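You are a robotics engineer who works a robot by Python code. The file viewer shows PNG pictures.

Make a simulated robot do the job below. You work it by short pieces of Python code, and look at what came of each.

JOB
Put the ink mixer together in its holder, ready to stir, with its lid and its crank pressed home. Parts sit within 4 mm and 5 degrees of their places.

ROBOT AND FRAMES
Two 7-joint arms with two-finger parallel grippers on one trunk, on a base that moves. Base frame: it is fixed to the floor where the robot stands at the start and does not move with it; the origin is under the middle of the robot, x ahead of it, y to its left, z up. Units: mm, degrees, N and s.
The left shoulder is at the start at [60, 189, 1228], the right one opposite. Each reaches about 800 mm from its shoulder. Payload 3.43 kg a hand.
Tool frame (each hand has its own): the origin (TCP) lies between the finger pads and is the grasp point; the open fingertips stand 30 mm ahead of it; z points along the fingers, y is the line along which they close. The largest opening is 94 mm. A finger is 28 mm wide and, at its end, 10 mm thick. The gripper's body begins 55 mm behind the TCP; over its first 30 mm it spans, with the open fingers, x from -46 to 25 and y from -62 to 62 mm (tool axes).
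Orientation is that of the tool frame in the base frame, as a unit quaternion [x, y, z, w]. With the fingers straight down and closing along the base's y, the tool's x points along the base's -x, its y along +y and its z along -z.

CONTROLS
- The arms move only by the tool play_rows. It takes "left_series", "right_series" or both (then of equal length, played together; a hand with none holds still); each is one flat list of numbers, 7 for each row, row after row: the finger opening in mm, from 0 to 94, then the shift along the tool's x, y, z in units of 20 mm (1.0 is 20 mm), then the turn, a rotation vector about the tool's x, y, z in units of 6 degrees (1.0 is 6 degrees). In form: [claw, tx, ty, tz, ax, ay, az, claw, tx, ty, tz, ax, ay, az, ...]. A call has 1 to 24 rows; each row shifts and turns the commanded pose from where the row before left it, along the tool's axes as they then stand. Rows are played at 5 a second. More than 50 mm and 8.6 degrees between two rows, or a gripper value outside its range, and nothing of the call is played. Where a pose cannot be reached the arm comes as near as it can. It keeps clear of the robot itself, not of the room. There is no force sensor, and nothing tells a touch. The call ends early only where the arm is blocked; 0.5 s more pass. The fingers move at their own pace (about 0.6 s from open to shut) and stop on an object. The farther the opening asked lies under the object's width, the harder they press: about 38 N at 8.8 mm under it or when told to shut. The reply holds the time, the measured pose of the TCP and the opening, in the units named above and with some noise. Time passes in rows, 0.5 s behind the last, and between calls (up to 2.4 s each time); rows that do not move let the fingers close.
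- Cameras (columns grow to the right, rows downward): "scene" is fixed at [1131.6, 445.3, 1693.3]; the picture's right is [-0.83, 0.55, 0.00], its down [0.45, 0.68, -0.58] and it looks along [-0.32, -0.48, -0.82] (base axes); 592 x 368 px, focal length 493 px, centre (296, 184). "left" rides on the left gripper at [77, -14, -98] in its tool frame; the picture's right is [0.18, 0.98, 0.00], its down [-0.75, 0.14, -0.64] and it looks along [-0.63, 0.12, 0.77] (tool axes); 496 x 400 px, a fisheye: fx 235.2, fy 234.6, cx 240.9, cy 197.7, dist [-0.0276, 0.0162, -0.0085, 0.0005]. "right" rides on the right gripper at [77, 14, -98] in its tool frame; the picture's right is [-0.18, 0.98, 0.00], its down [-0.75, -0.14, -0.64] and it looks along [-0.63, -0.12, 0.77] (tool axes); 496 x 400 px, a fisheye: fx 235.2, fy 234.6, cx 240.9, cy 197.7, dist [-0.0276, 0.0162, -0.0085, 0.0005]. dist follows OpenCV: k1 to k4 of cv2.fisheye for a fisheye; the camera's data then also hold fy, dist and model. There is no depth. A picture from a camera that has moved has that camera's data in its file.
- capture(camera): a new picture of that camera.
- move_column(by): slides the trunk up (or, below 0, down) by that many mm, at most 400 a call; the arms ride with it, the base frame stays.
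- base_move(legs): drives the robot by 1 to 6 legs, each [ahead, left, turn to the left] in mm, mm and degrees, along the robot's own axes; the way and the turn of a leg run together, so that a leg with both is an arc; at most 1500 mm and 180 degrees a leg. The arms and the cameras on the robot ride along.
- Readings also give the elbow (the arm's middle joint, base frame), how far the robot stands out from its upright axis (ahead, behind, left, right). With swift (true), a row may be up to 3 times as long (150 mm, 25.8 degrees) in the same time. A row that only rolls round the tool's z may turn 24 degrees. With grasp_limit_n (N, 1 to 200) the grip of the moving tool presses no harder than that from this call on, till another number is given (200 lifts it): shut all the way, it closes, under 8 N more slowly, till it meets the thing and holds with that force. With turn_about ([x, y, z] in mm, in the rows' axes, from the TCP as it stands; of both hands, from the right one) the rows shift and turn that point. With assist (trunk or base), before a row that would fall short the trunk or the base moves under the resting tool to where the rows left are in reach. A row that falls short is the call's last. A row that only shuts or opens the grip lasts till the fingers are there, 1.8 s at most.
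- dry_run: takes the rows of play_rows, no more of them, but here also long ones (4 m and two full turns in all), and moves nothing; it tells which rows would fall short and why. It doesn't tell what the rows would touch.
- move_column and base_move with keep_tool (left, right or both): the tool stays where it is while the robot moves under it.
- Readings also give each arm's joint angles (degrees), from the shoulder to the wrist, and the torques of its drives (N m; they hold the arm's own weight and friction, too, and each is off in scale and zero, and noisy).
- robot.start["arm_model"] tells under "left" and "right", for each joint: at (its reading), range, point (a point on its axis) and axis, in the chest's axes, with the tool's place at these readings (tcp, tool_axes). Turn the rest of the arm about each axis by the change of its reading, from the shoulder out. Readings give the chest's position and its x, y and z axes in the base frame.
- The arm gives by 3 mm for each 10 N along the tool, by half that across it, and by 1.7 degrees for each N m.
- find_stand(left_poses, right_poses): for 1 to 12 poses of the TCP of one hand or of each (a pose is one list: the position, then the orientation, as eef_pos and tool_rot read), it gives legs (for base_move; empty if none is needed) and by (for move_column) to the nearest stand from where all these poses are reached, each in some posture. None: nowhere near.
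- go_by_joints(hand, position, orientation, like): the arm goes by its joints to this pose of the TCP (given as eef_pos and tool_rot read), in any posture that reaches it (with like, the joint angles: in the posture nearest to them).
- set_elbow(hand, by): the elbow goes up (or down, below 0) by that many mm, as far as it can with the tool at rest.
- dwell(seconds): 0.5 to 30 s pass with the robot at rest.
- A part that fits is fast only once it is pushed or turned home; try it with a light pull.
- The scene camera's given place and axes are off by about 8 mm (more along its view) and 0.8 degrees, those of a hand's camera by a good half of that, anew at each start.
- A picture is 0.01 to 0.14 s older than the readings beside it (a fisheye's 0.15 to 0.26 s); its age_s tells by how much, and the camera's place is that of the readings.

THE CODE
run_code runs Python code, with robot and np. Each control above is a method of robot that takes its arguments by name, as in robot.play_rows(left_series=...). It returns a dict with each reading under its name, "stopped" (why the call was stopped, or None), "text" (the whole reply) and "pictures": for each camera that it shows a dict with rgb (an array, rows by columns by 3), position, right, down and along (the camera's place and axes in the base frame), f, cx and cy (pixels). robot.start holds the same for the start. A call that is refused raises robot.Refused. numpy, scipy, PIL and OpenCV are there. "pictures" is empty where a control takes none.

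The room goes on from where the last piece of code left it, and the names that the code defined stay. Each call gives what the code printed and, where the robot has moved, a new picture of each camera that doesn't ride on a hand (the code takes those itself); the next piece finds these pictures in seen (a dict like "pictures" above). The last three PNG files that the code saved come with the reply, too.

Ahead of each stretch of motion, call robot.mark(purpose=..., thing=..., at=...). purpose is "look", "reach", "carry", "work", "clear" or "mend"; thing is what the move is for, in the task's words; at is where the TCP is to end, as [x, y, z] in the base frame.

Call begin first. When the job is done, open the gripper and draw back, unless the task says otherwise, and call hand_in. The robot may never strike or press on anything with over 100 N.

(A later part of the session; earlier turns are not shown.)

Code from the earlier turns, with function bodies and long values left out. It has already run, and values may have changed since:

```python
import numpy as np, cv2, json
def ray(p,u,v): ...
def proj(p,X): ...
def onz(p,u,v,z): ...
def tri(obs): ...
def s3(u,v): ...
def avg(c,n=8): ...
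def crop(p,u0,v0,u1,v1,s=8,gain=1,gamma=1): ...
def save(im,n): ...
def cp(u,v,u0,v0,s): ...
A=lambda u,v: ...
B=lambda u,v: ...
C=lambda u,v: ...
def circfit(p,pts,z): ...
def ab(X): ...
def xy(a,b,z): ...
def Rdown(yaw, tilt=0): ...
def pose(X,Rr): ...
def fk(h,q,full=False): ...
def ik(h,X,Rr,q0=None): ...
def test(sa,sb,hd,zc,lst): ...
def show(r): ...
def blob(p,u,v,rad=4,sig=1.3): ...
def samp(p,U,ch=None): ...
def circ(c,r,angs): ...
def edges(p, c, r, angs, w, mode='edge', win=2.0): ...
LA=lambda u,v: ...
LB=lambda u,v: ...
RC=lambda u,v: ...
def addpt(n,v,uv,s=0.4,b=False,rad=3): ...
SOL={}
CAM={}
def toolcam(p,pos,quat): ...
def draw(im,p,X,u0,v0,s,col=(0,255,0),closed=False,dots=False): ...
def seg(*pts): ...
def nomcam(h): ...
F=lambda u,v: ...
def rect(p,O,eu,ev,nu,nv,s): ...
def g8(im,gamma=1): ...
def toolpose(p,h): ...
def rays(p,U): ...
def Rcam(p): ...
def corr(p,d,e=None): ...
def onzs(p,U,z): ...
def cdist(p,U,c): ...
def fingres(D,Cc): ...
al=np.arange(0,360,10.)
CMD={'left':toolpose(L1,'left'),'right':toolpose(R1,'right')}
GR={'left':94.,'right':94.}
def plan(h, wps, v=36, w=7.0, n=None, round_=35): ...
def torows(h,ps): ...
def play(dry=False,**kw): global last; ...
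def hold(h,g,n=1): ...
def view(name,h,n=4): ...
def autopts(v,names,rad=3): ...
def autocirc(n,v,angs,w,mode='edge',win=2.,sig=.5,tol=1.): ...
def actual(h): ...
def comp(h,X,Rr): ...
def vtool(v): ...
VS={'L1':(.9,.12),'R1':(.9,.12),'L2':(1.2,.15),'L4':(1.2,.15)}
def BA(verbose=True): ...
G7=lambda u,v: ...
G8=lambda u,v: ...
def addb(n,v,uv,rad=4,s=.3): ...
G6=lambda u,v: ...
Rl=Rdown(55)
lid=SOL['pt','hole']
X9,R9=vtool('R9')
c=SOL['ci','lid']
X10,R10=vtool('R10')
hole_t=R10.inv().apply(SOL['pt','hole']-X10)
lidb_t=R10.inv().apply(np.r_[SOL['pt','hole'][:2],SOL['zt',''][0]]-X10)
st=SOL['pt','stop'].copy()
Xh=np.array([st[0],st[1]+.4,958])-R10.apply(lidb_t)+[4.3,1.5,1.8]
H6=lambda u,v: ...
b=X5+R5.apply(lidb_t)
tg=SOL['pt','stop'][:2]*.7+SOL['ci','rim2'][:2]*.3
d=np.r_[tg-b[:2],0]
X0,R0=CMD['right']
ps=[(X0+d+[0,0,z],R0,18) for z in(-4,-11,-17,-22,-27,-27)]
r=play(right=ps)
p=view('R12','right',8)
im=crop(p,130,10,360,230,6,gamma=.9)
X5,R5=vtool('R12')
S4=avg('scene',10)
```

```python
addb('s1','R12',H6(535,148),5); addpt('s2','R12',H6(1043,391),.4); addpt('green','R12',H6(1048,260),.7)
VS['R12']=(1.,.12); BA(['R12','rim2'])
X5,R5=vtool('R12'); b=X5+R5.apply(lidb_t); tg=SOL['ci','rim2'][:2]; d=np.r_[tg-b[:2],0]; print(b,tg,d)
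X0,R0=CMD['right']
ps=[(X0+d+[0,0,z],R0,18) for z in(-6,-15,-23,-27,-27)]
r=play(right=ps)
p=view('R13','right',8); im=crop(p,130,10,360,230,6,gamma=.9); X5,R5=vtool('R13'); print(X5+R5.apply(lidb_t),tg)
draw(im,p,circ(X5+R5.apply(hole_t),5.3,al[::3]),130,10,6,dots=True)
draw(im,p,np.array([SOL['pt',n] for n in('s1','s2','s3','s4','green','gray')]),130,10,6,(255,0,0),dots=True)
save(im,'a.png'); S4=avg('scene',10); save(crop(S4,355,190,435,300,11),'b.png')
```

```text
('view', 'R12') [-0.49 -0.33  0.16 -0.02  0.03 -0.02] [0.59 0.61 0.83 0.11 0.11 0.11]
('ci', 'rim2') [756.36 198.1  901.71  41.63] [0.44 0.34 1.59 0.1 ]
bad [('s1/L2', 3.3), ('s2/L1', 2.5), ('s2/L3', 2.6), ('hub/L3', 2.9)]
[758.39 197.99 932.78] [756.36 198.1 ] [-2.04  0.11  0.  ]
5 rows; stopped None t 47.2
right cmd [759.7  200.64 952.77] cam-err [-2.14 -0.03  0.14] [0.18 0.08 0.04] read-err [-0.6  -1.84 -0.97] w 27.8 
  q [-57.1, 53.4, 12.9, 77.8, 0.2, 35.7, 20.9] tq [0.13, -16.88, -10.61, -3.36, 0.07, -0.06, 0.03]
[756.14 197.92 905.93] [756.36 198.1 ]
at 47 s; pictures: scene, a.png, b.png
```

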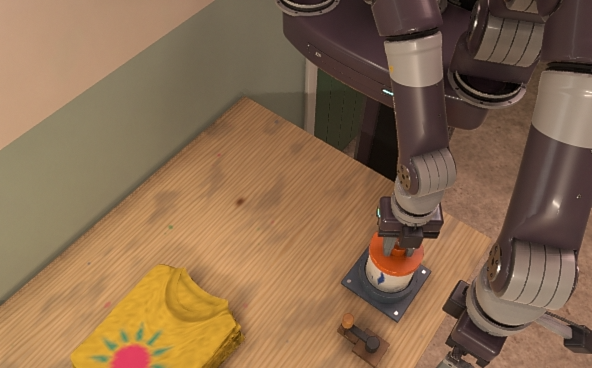

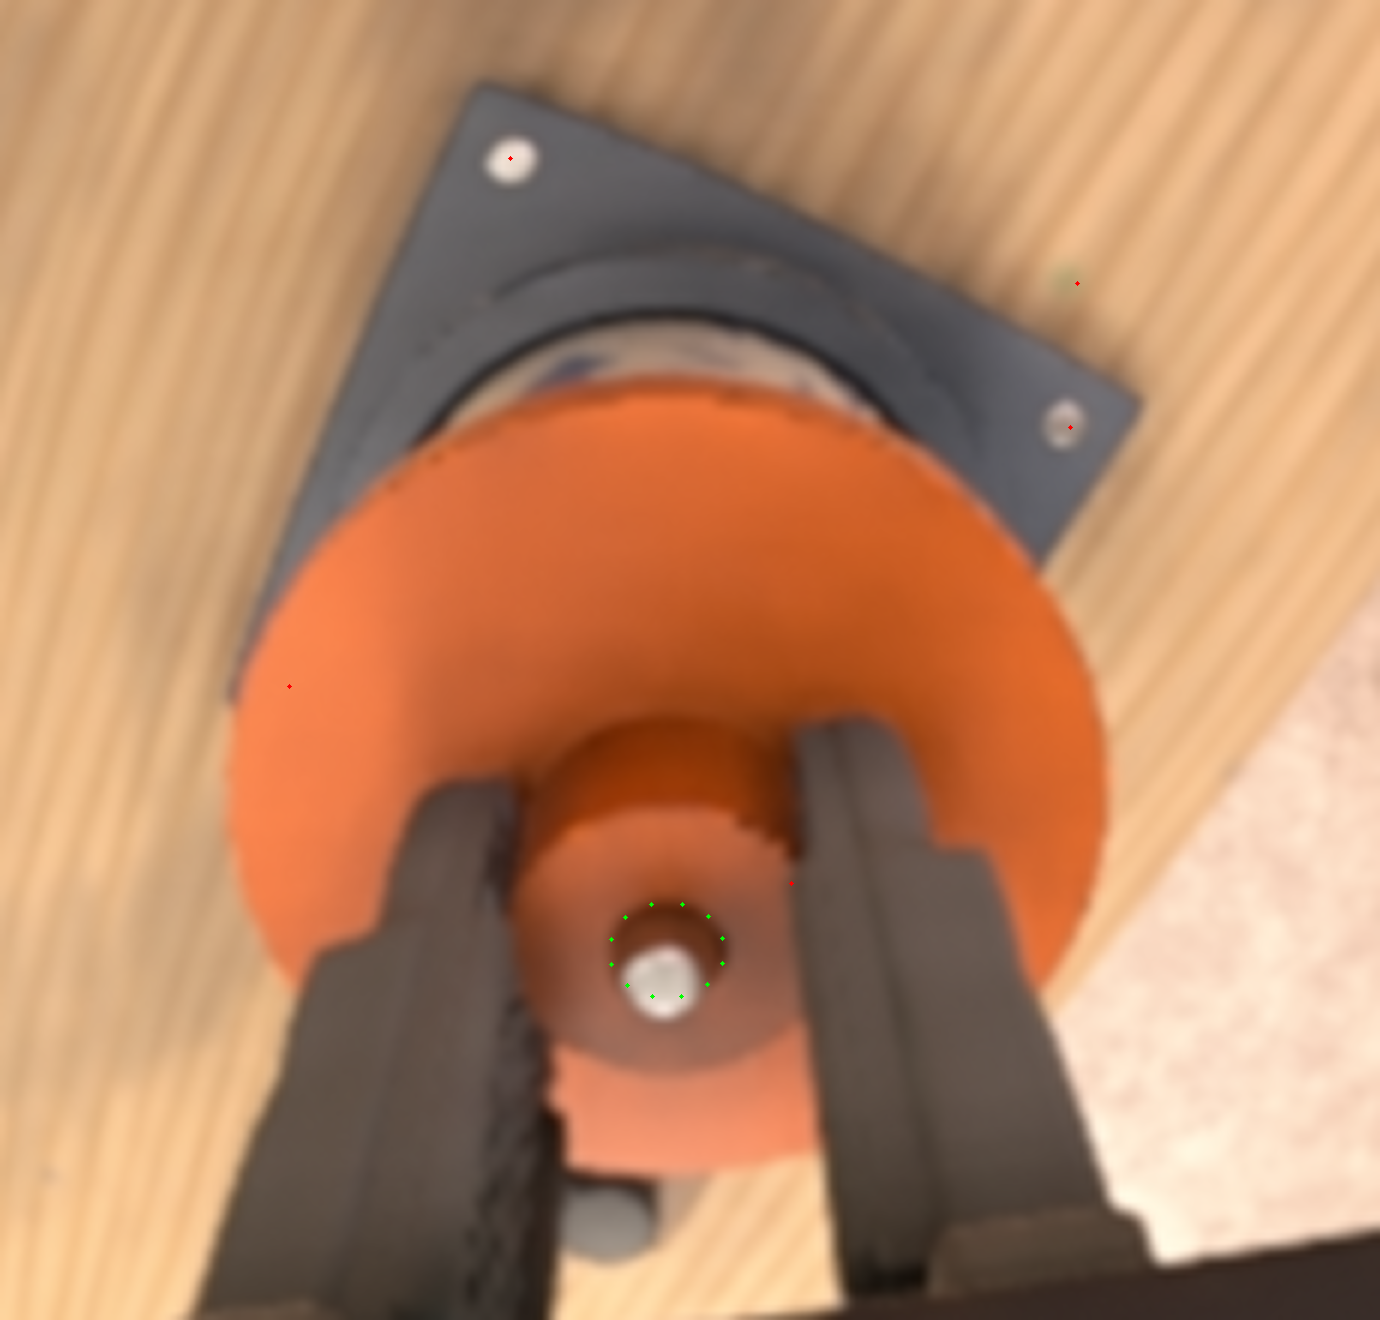

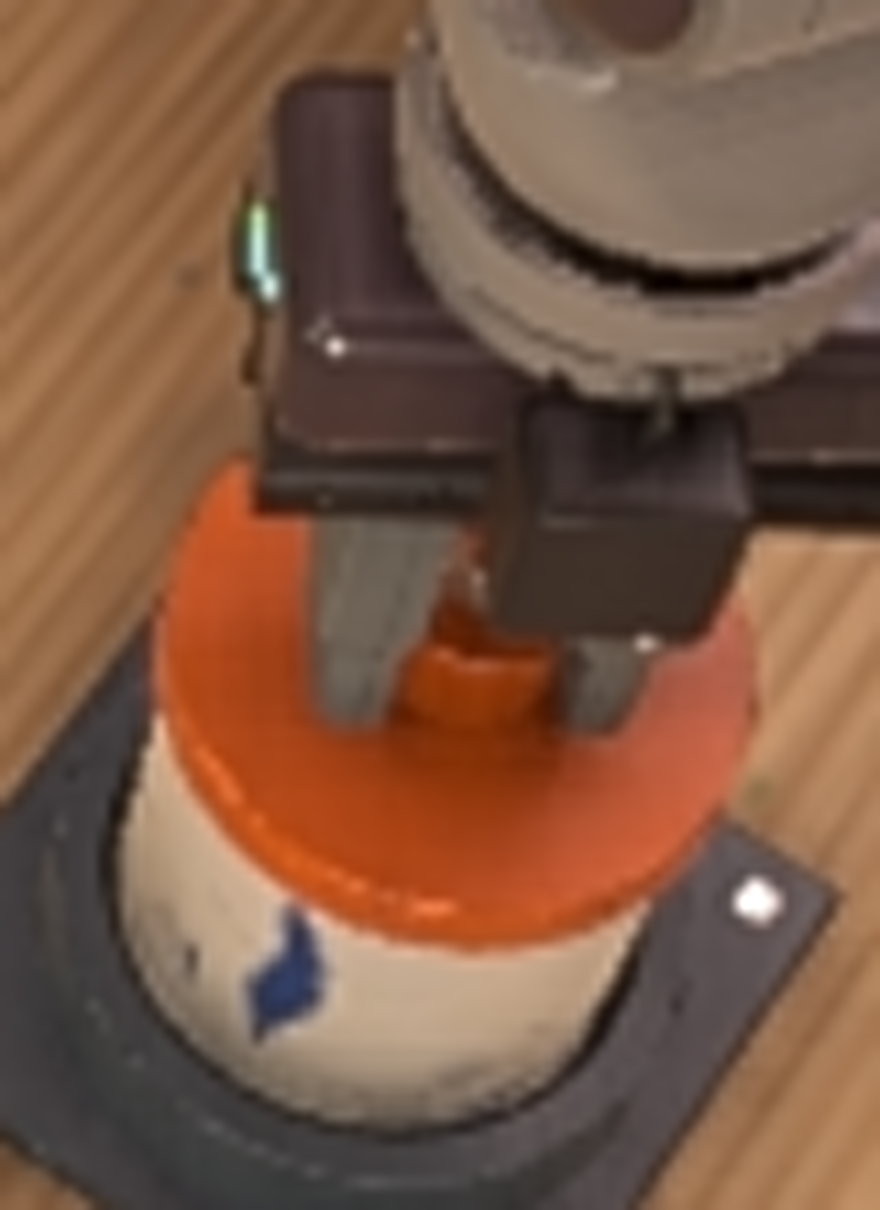

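```python
robot.mark(purpose='work',thing='mixer lid',at=[759.,200.,936.])
X0,R0=CMD['right']; Z13=X0.copy()
ps=[(X0+[0,0,z],R0,18) for z in(-4,-8,-12,-16,-20,-20)]
r=play(right=ps)
def lidlook(name):
    p=view(name,'right',8); im=crop(p,130,10,360,230,6,gamma=.9); X5,R5=vtool(name); print(X5+R5.apply(lidb_t),tg)
    draw(im,p,circ(X5+R5.apply(hole_t),5.3,al[::3]),130,10,6,dots=True)
    draw(im,p,np.array([SOL['pt',n] for n in('s1','s2','s3','s4','green','gray','stop')]),130,10,6,(255,0,0),dots=True)
    save(im,'a.png'); S4=avg('scene',10); save(crop(S4,355,210,435,300,11),'b.png')
lidlook('R14')
```

```text
6 rows; stopped None t 48.6
right cmd [759.7  200.64 932.77] cam-err [-1.22  0.52  6.21] [-0.09 -0.07  0.06] read-err [-0.6  -0.04  6.73] w 27.8 
  q [-57.2, 55.9, 13.0, 75.8, 0.0, 35.3, 21.2] tq [-0.43, -10.4, -6.63, -2.48, 0.12, -0.92, 0.05]
[757.19 198.24 892.02] [756.36 198.1 ]
at 49 s; pictures: scene, a.png, b.png
```

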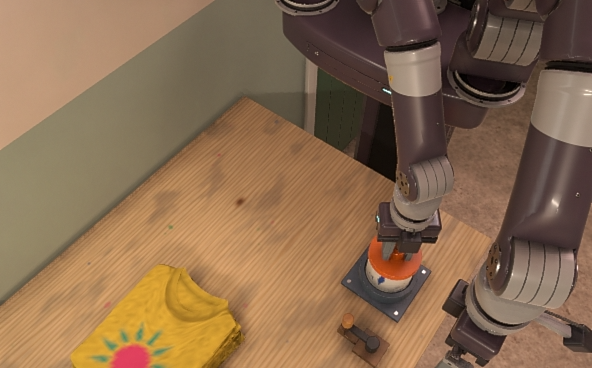

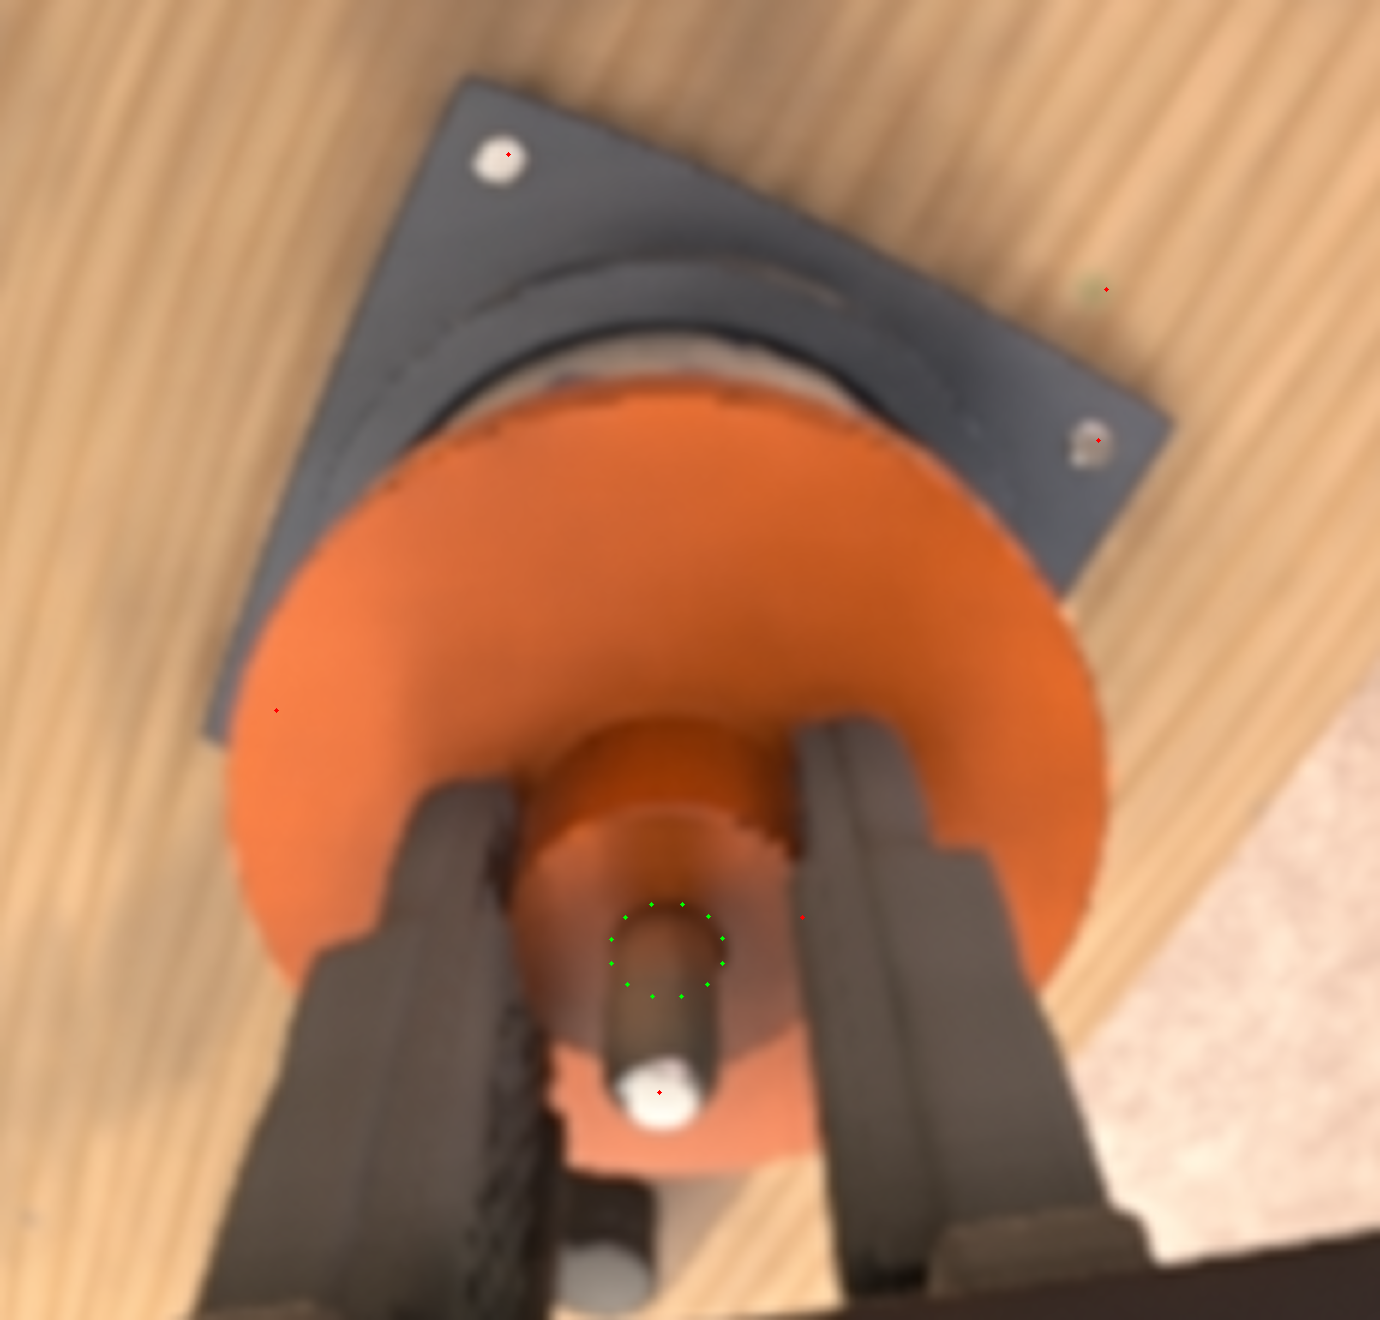

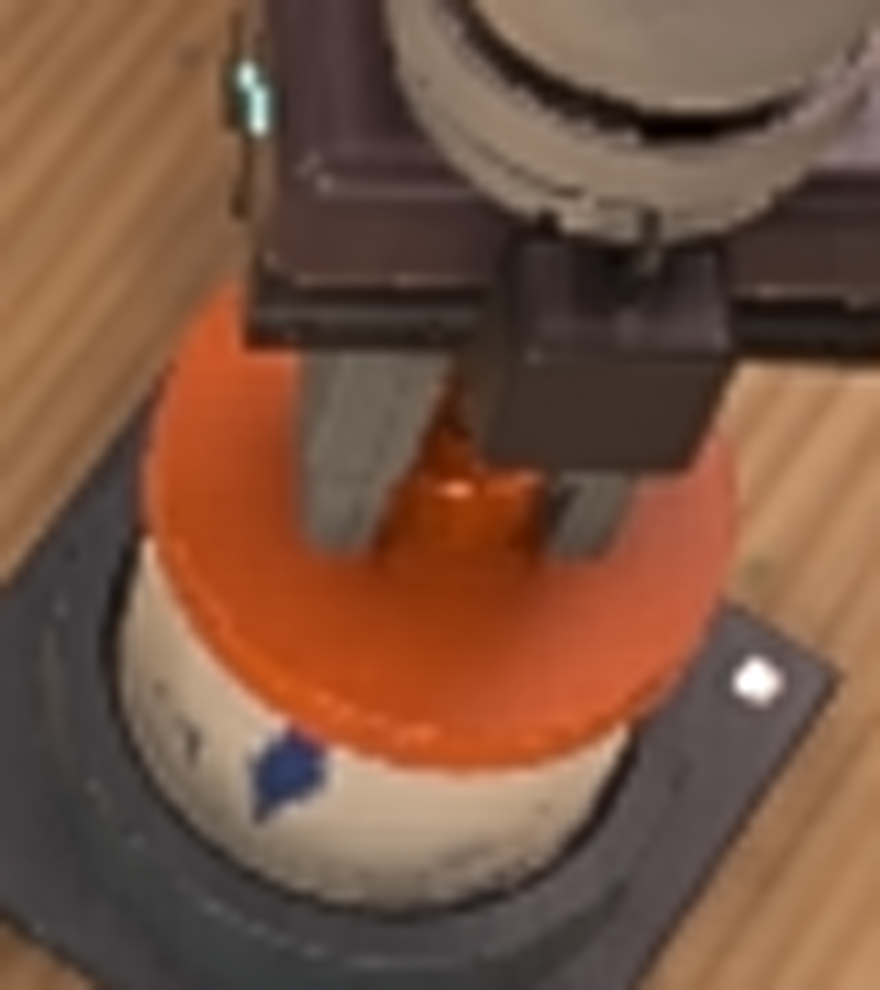

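```python
ps=[(Z13+[0,0,z],R0,18) for z in(-23,-26,-29,-29)]
r=play(right=ps); lidlook('R15')
```

```text
4 rows; stopped None t 49.4
right cmd [759.7  200.64 923.77] cam-err [-1.24  0.58 15.15] [ 0.   -0.11  0.06] read-err [-0.6   0.06 15.63] w 27.6 
  q [-57.1, 56.2, 12.9, 75.4, -0.1, 35.5, 21.2] tq [-1.07, -3.78, -1.3, -0.3, 0.43, -1.29, 0.03]
[757.2  198.38 891.95] [756.36 198.1 ]
at 49 s; pictures: scene, a.png, b.png
```

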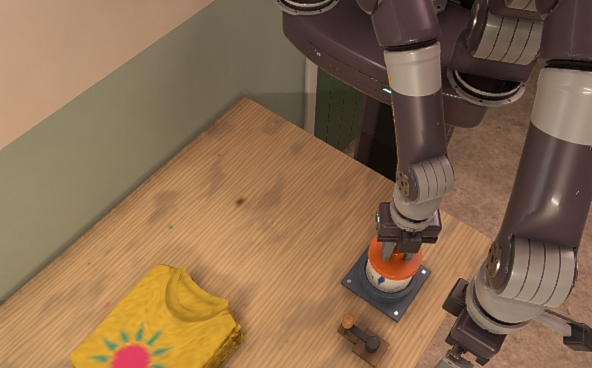

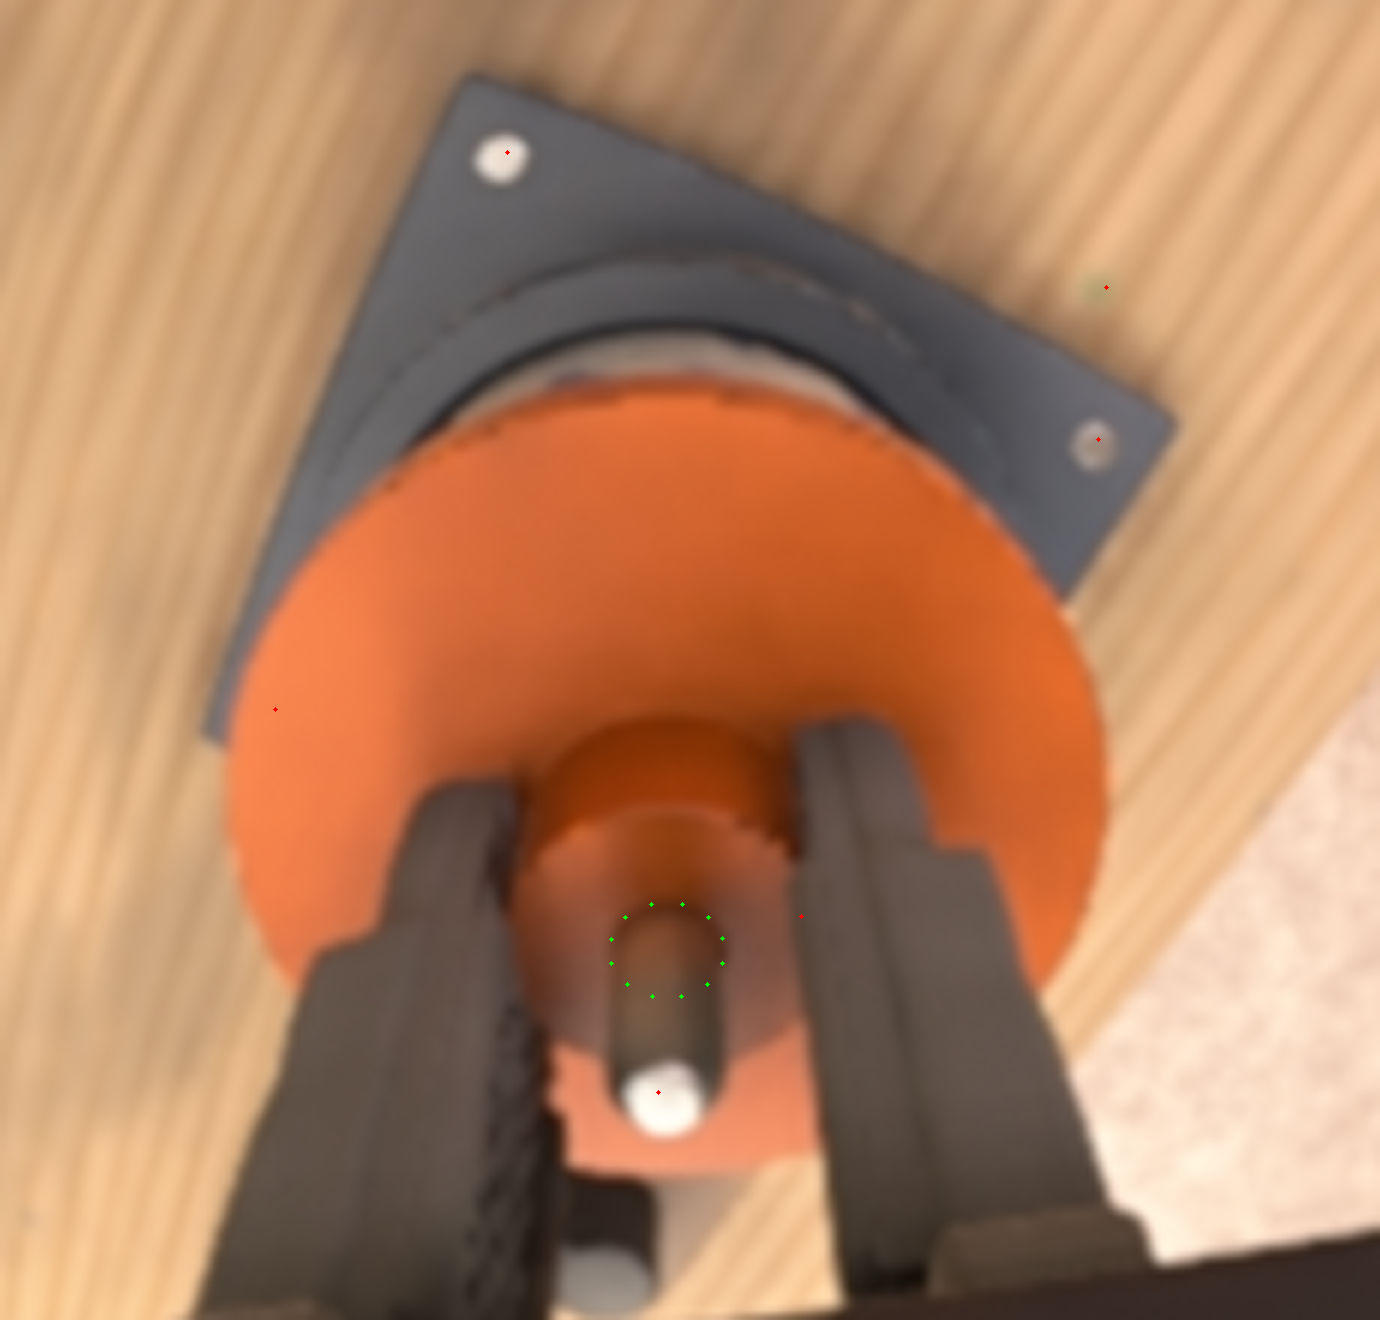

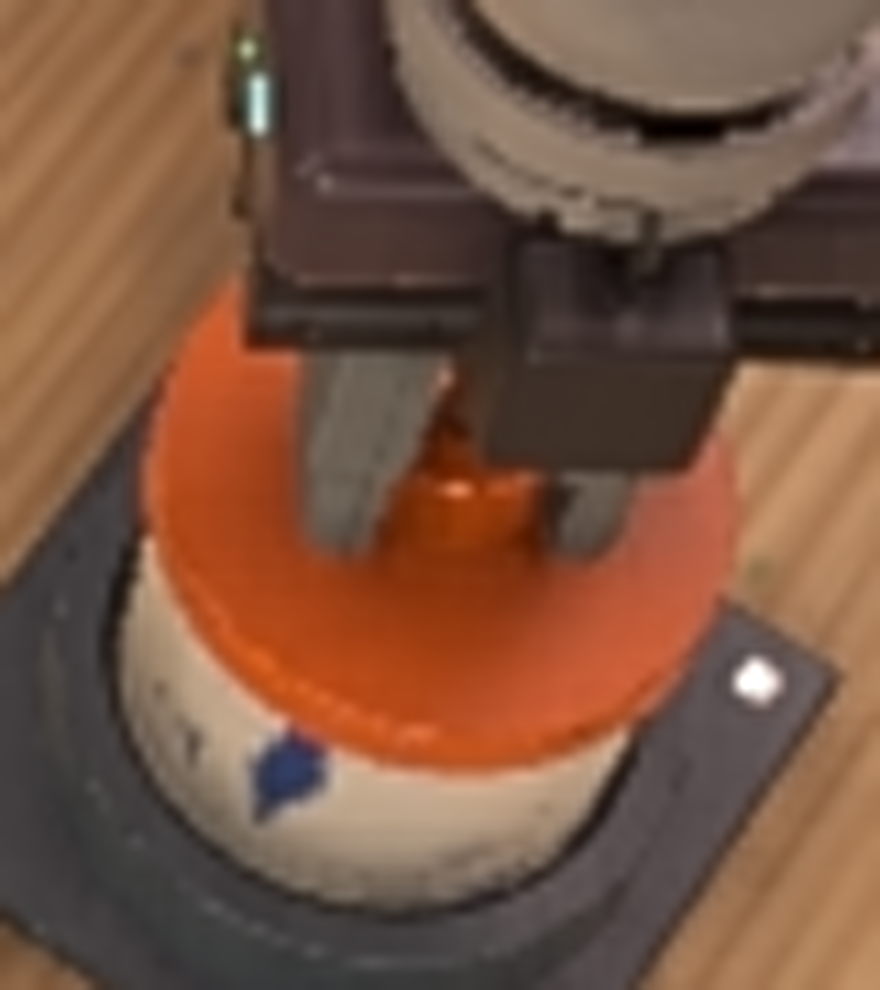

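```python
Sa=avg('scene',12)
ps=[(Z13+[0,0,z],R0,18) for z in(-20,-13,-9,-7.5,-7.5)]
r=play(right=ps); lidlook('R16'); Sb=avg('scene',12)
save(np.hstack([crop(Sa,360,245,425,300,12),crop(Sb,360,245,425,300,12)]),'b.png')
save(np.vstack([crop(CAM['R15'],185,50,305,95,12,gamma=.8),crop(CAM['R16'],185,50,305,95,12,gamma=.8)]),'c.png')
```

```text
5 rows; stopped None t 50.7
right cmd [759.7  200.64 945.27] cam-err [-0.78  0.32 -0.21] [0.1  0.05 0.03] read-err [ 0.1   0.56 -0.17] w 27.8 
  q [-57.1, 54.5, 13.1, 76.7, 0.0, 35.5, 21.1] tq [-0.41, -17.48, -10.96, -3.87, -0.03, -0.05, 0.03]
[757.53 198.2  898.09] [756.36 198.1 ]
at 51 s; pictures: scene, a.png, b.png, c.png
```

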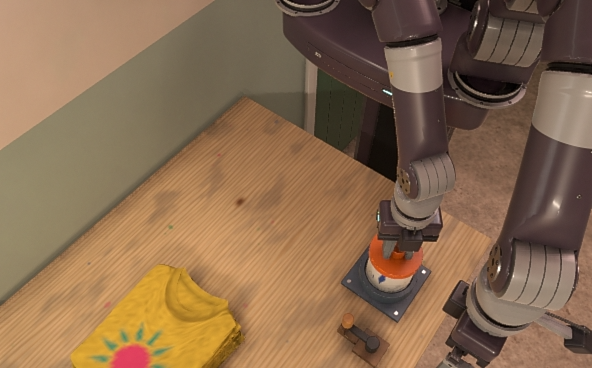

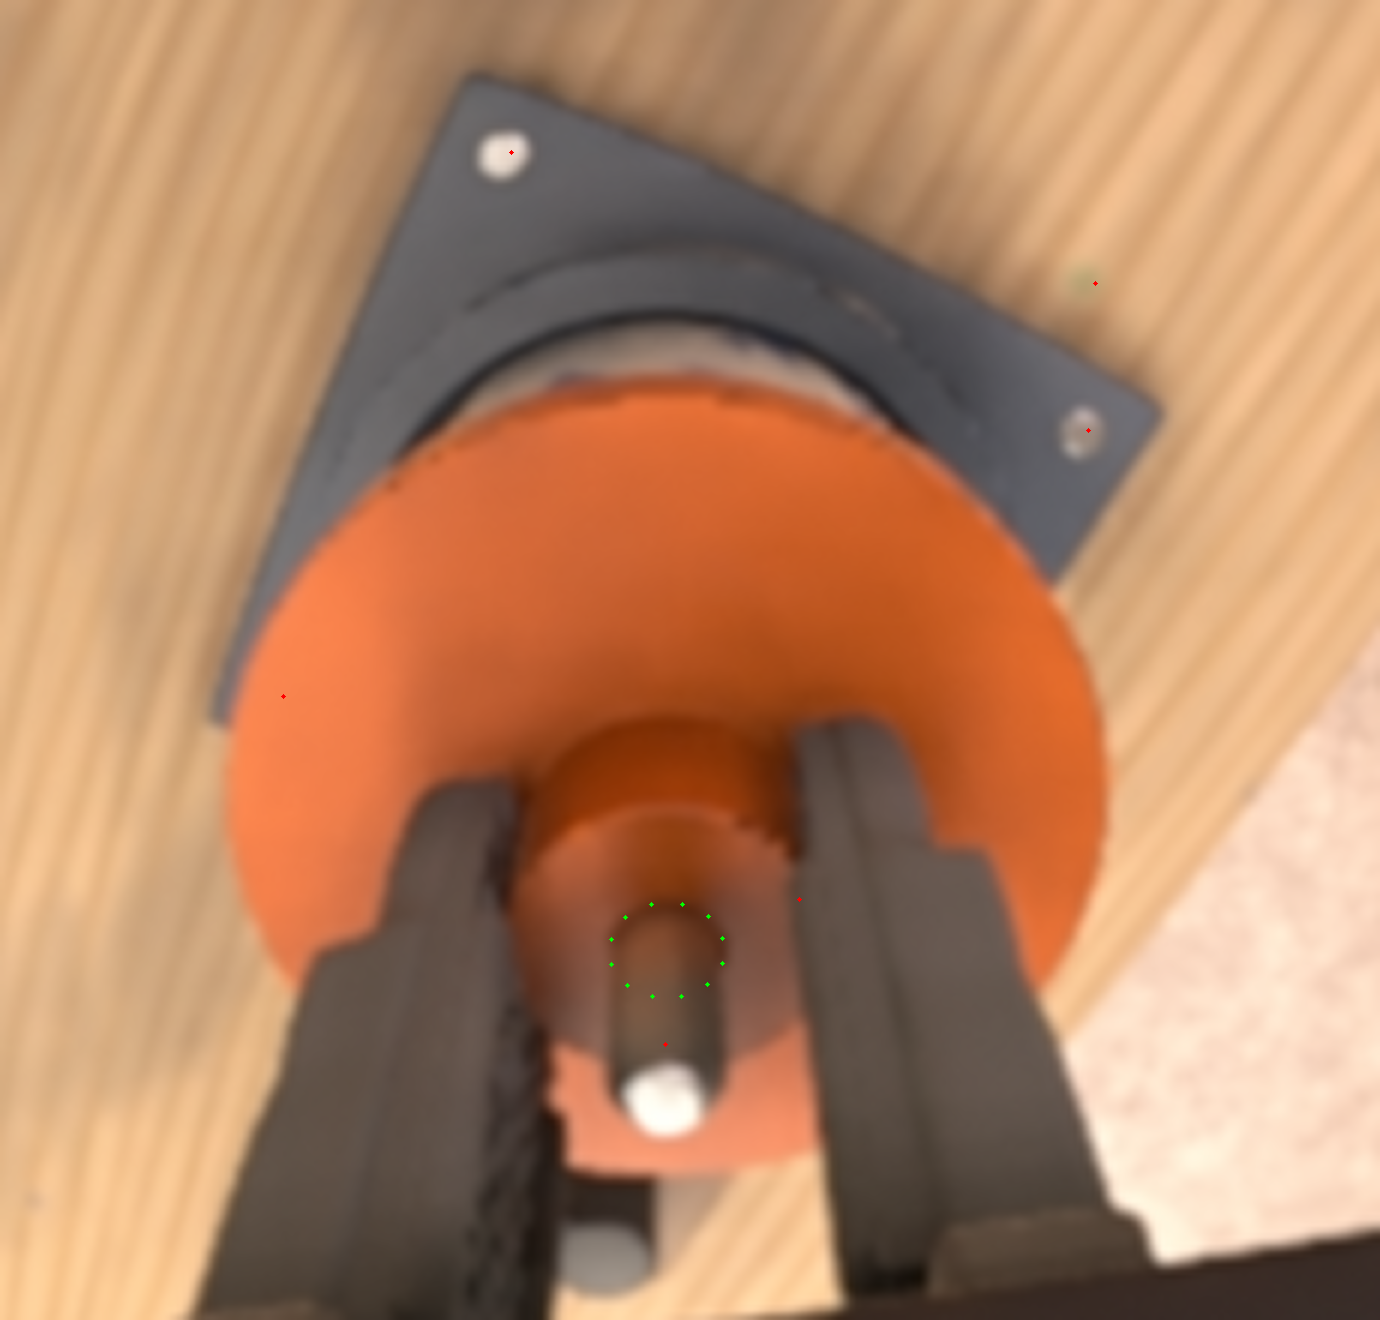

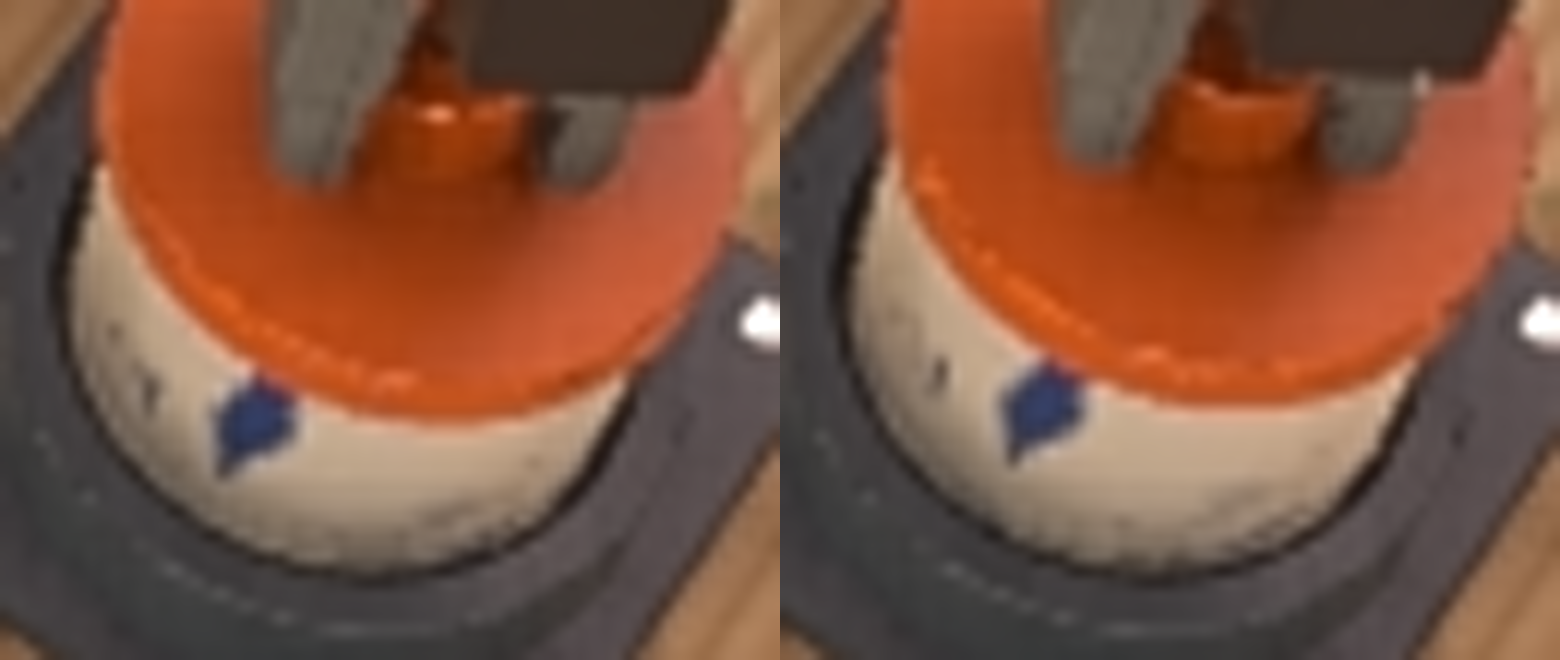

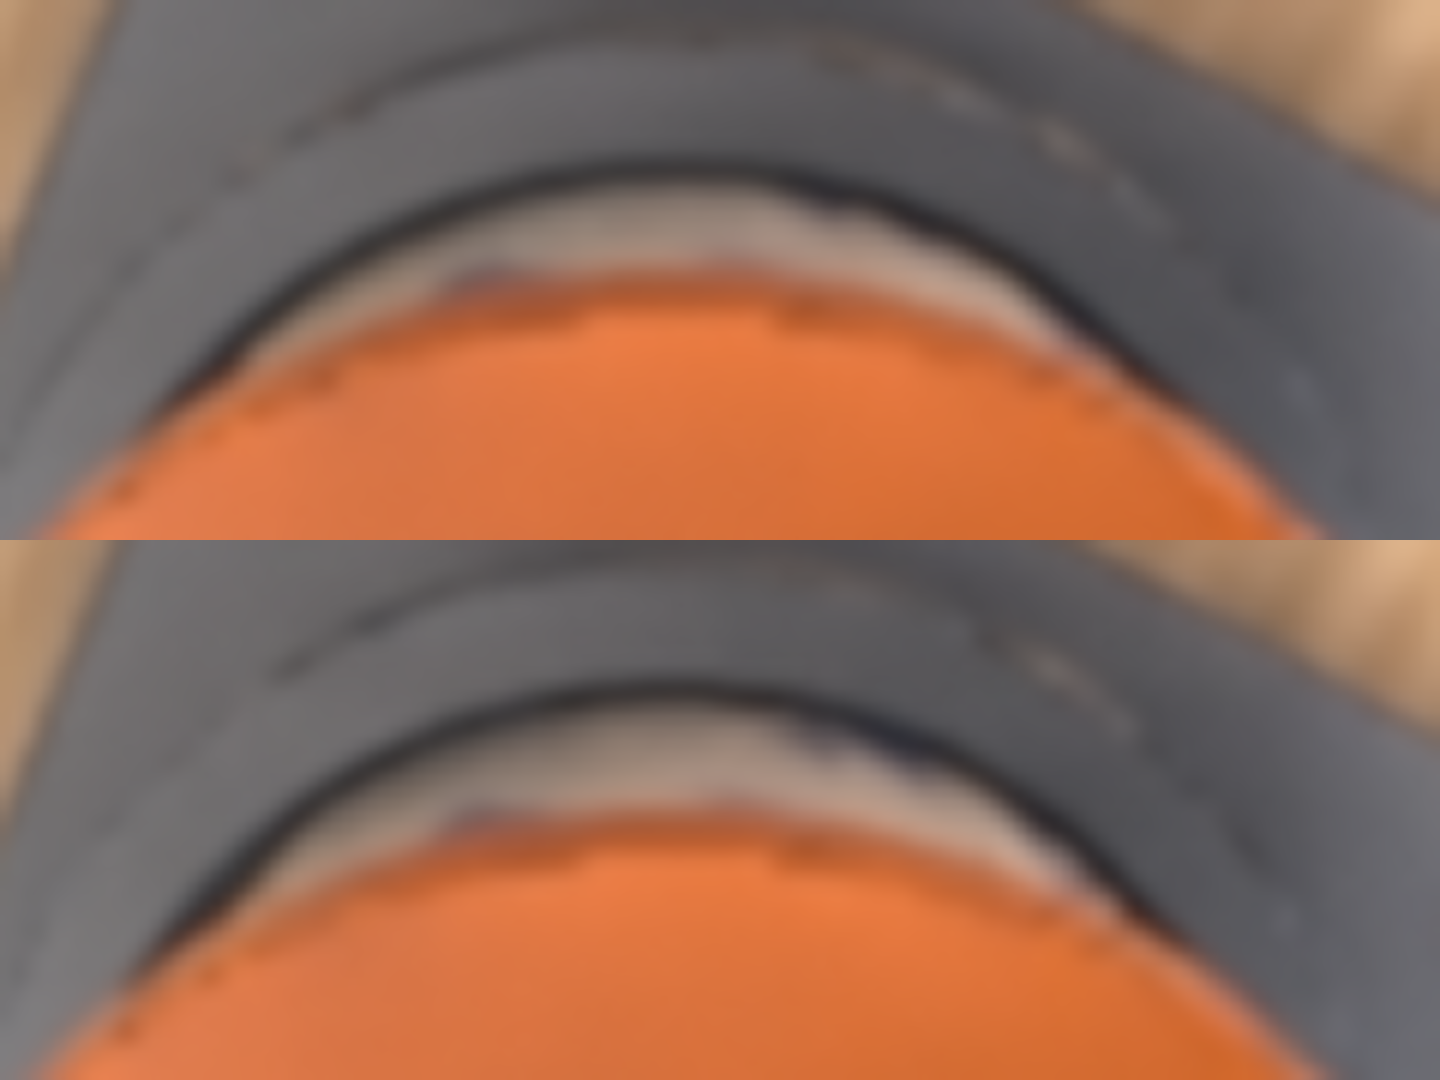

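```python
r=play(right=[(Z13+[-.4,0,z],R0,18) for z in(-11,-15,-16.5)])
X0,R0=CMD['right']; Xp=xy(215,320,1015); Rp=Rdown(42)
robot.mark(purpose='clear',thing='mixer lid',at=list(map(float,Xp)))
pr=[(X0+[0,0,2.5],R0,46),(X0+[0,0,3],R0,46)]
sv=CMD['right']; CMD['right']=pr[-1][:2]; GR['right']=46
pr+=plan('right',[(X0+[0,0,88],R0,46),(Xp,Rp,46)],v=38,round_=35); CMD['right']=sv
play(dry=True,right=pr)
r=play(right=pr)
hub=SOL['pt','hub'].copy(); kn=SOL['pt','knob']; yawc=np.degrees(np.arctan2(kn[1]-hub[1],kn[0]-hub[0])); Rk=Rdown(yawc); print(yawc)
Xk=np.r_[hub[:2],885]-Rk.apply([2,0,0])+[2,1.5,0]
pl=plan('left',[(Xk+[-3,8,50],Rk,54),(Xk,Rk,50)],v=40); pl+=[pl[-1]]*2
r=play(dry=True,left=pl)
if 'every row' in r['text']:
    robot.mark(purpose='reach',thing='mixer crank',at=[float(Xk[0]),float(Xk[1]),845.])
    r=play(left=pl)
    p=view('L10','left',8); im=crop(p,60,30,330,250,6,gamma=.8)
    draw(im,p,circ(hub,11.5,al),60,30,6,dots=True); draw(im,p,circ(kn,9,al),60,30,6,dots=True); draw(im,p,circ([*hub[:2],807],11.5,al),60,30,6,(0,0,255),dots=True)
    draw(im,p,np.array([SOL['pt',n] for n in('s1','s2','s3','s4','stop')]),60,30,6,(255,0,0),dots=True)
    save(im,'a.png'); save(crop(view('R17','right',8),250,30,496,260,6,gamma=.8),'b.png'); save(crop(p,0,0,496,300,3),'c.png')
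```

```text
3 rows; stopped None t 51.6
right cmd [759.3  200.64 936.27] cam-err [-1.05 -0.44  1.99] [ 0.1  -0.05  0.06] read-err [0.2  0.06 1.53] w 27.8 
  q [-57.2, 55.2, 13.5, 76.4, -0.1, 34.6, 21.3] tq [-0.34, -14.05, -9.08, -3.0, 0.25, 0.31, 0.0]
11 rows: every row is in reach
11 rows; stopped None t 54.4
right cmd [ 827.06   20.89 1015.  ] cam-err [-2.71 -1.36 -0.72] [ 0.12 -0.08  0.07] read-err [-1.46 -2.39  0.  ] w 45.6 
  q [-38.2, 23.0, 24.1, 111.5, 0.2, 21.3, 15.0] tq [0.28, -11.55, -8.04, -2.6, 0.01, -0.02, -0.03]
-70.52667210835784
9 rows: every row is in reach
9 rows; stopped None t 56.7
left cmd [869.55 290.18 885.  ] cam-err [-5.32 -4.1   0.86] [-0.36  0.24  0.43] read-err [-4.45 -2.68 -1.1 ] w 49.9 
  q [10.3, 47.6, 29.6, 85.4, 0.0, 17.5, -99.6] tq [-0.21, -13.98, -8.01, -1.86, 0.01, 0.05, -0.12]
at 57 s; pictures: scene, a.png, b.png, c.png
```

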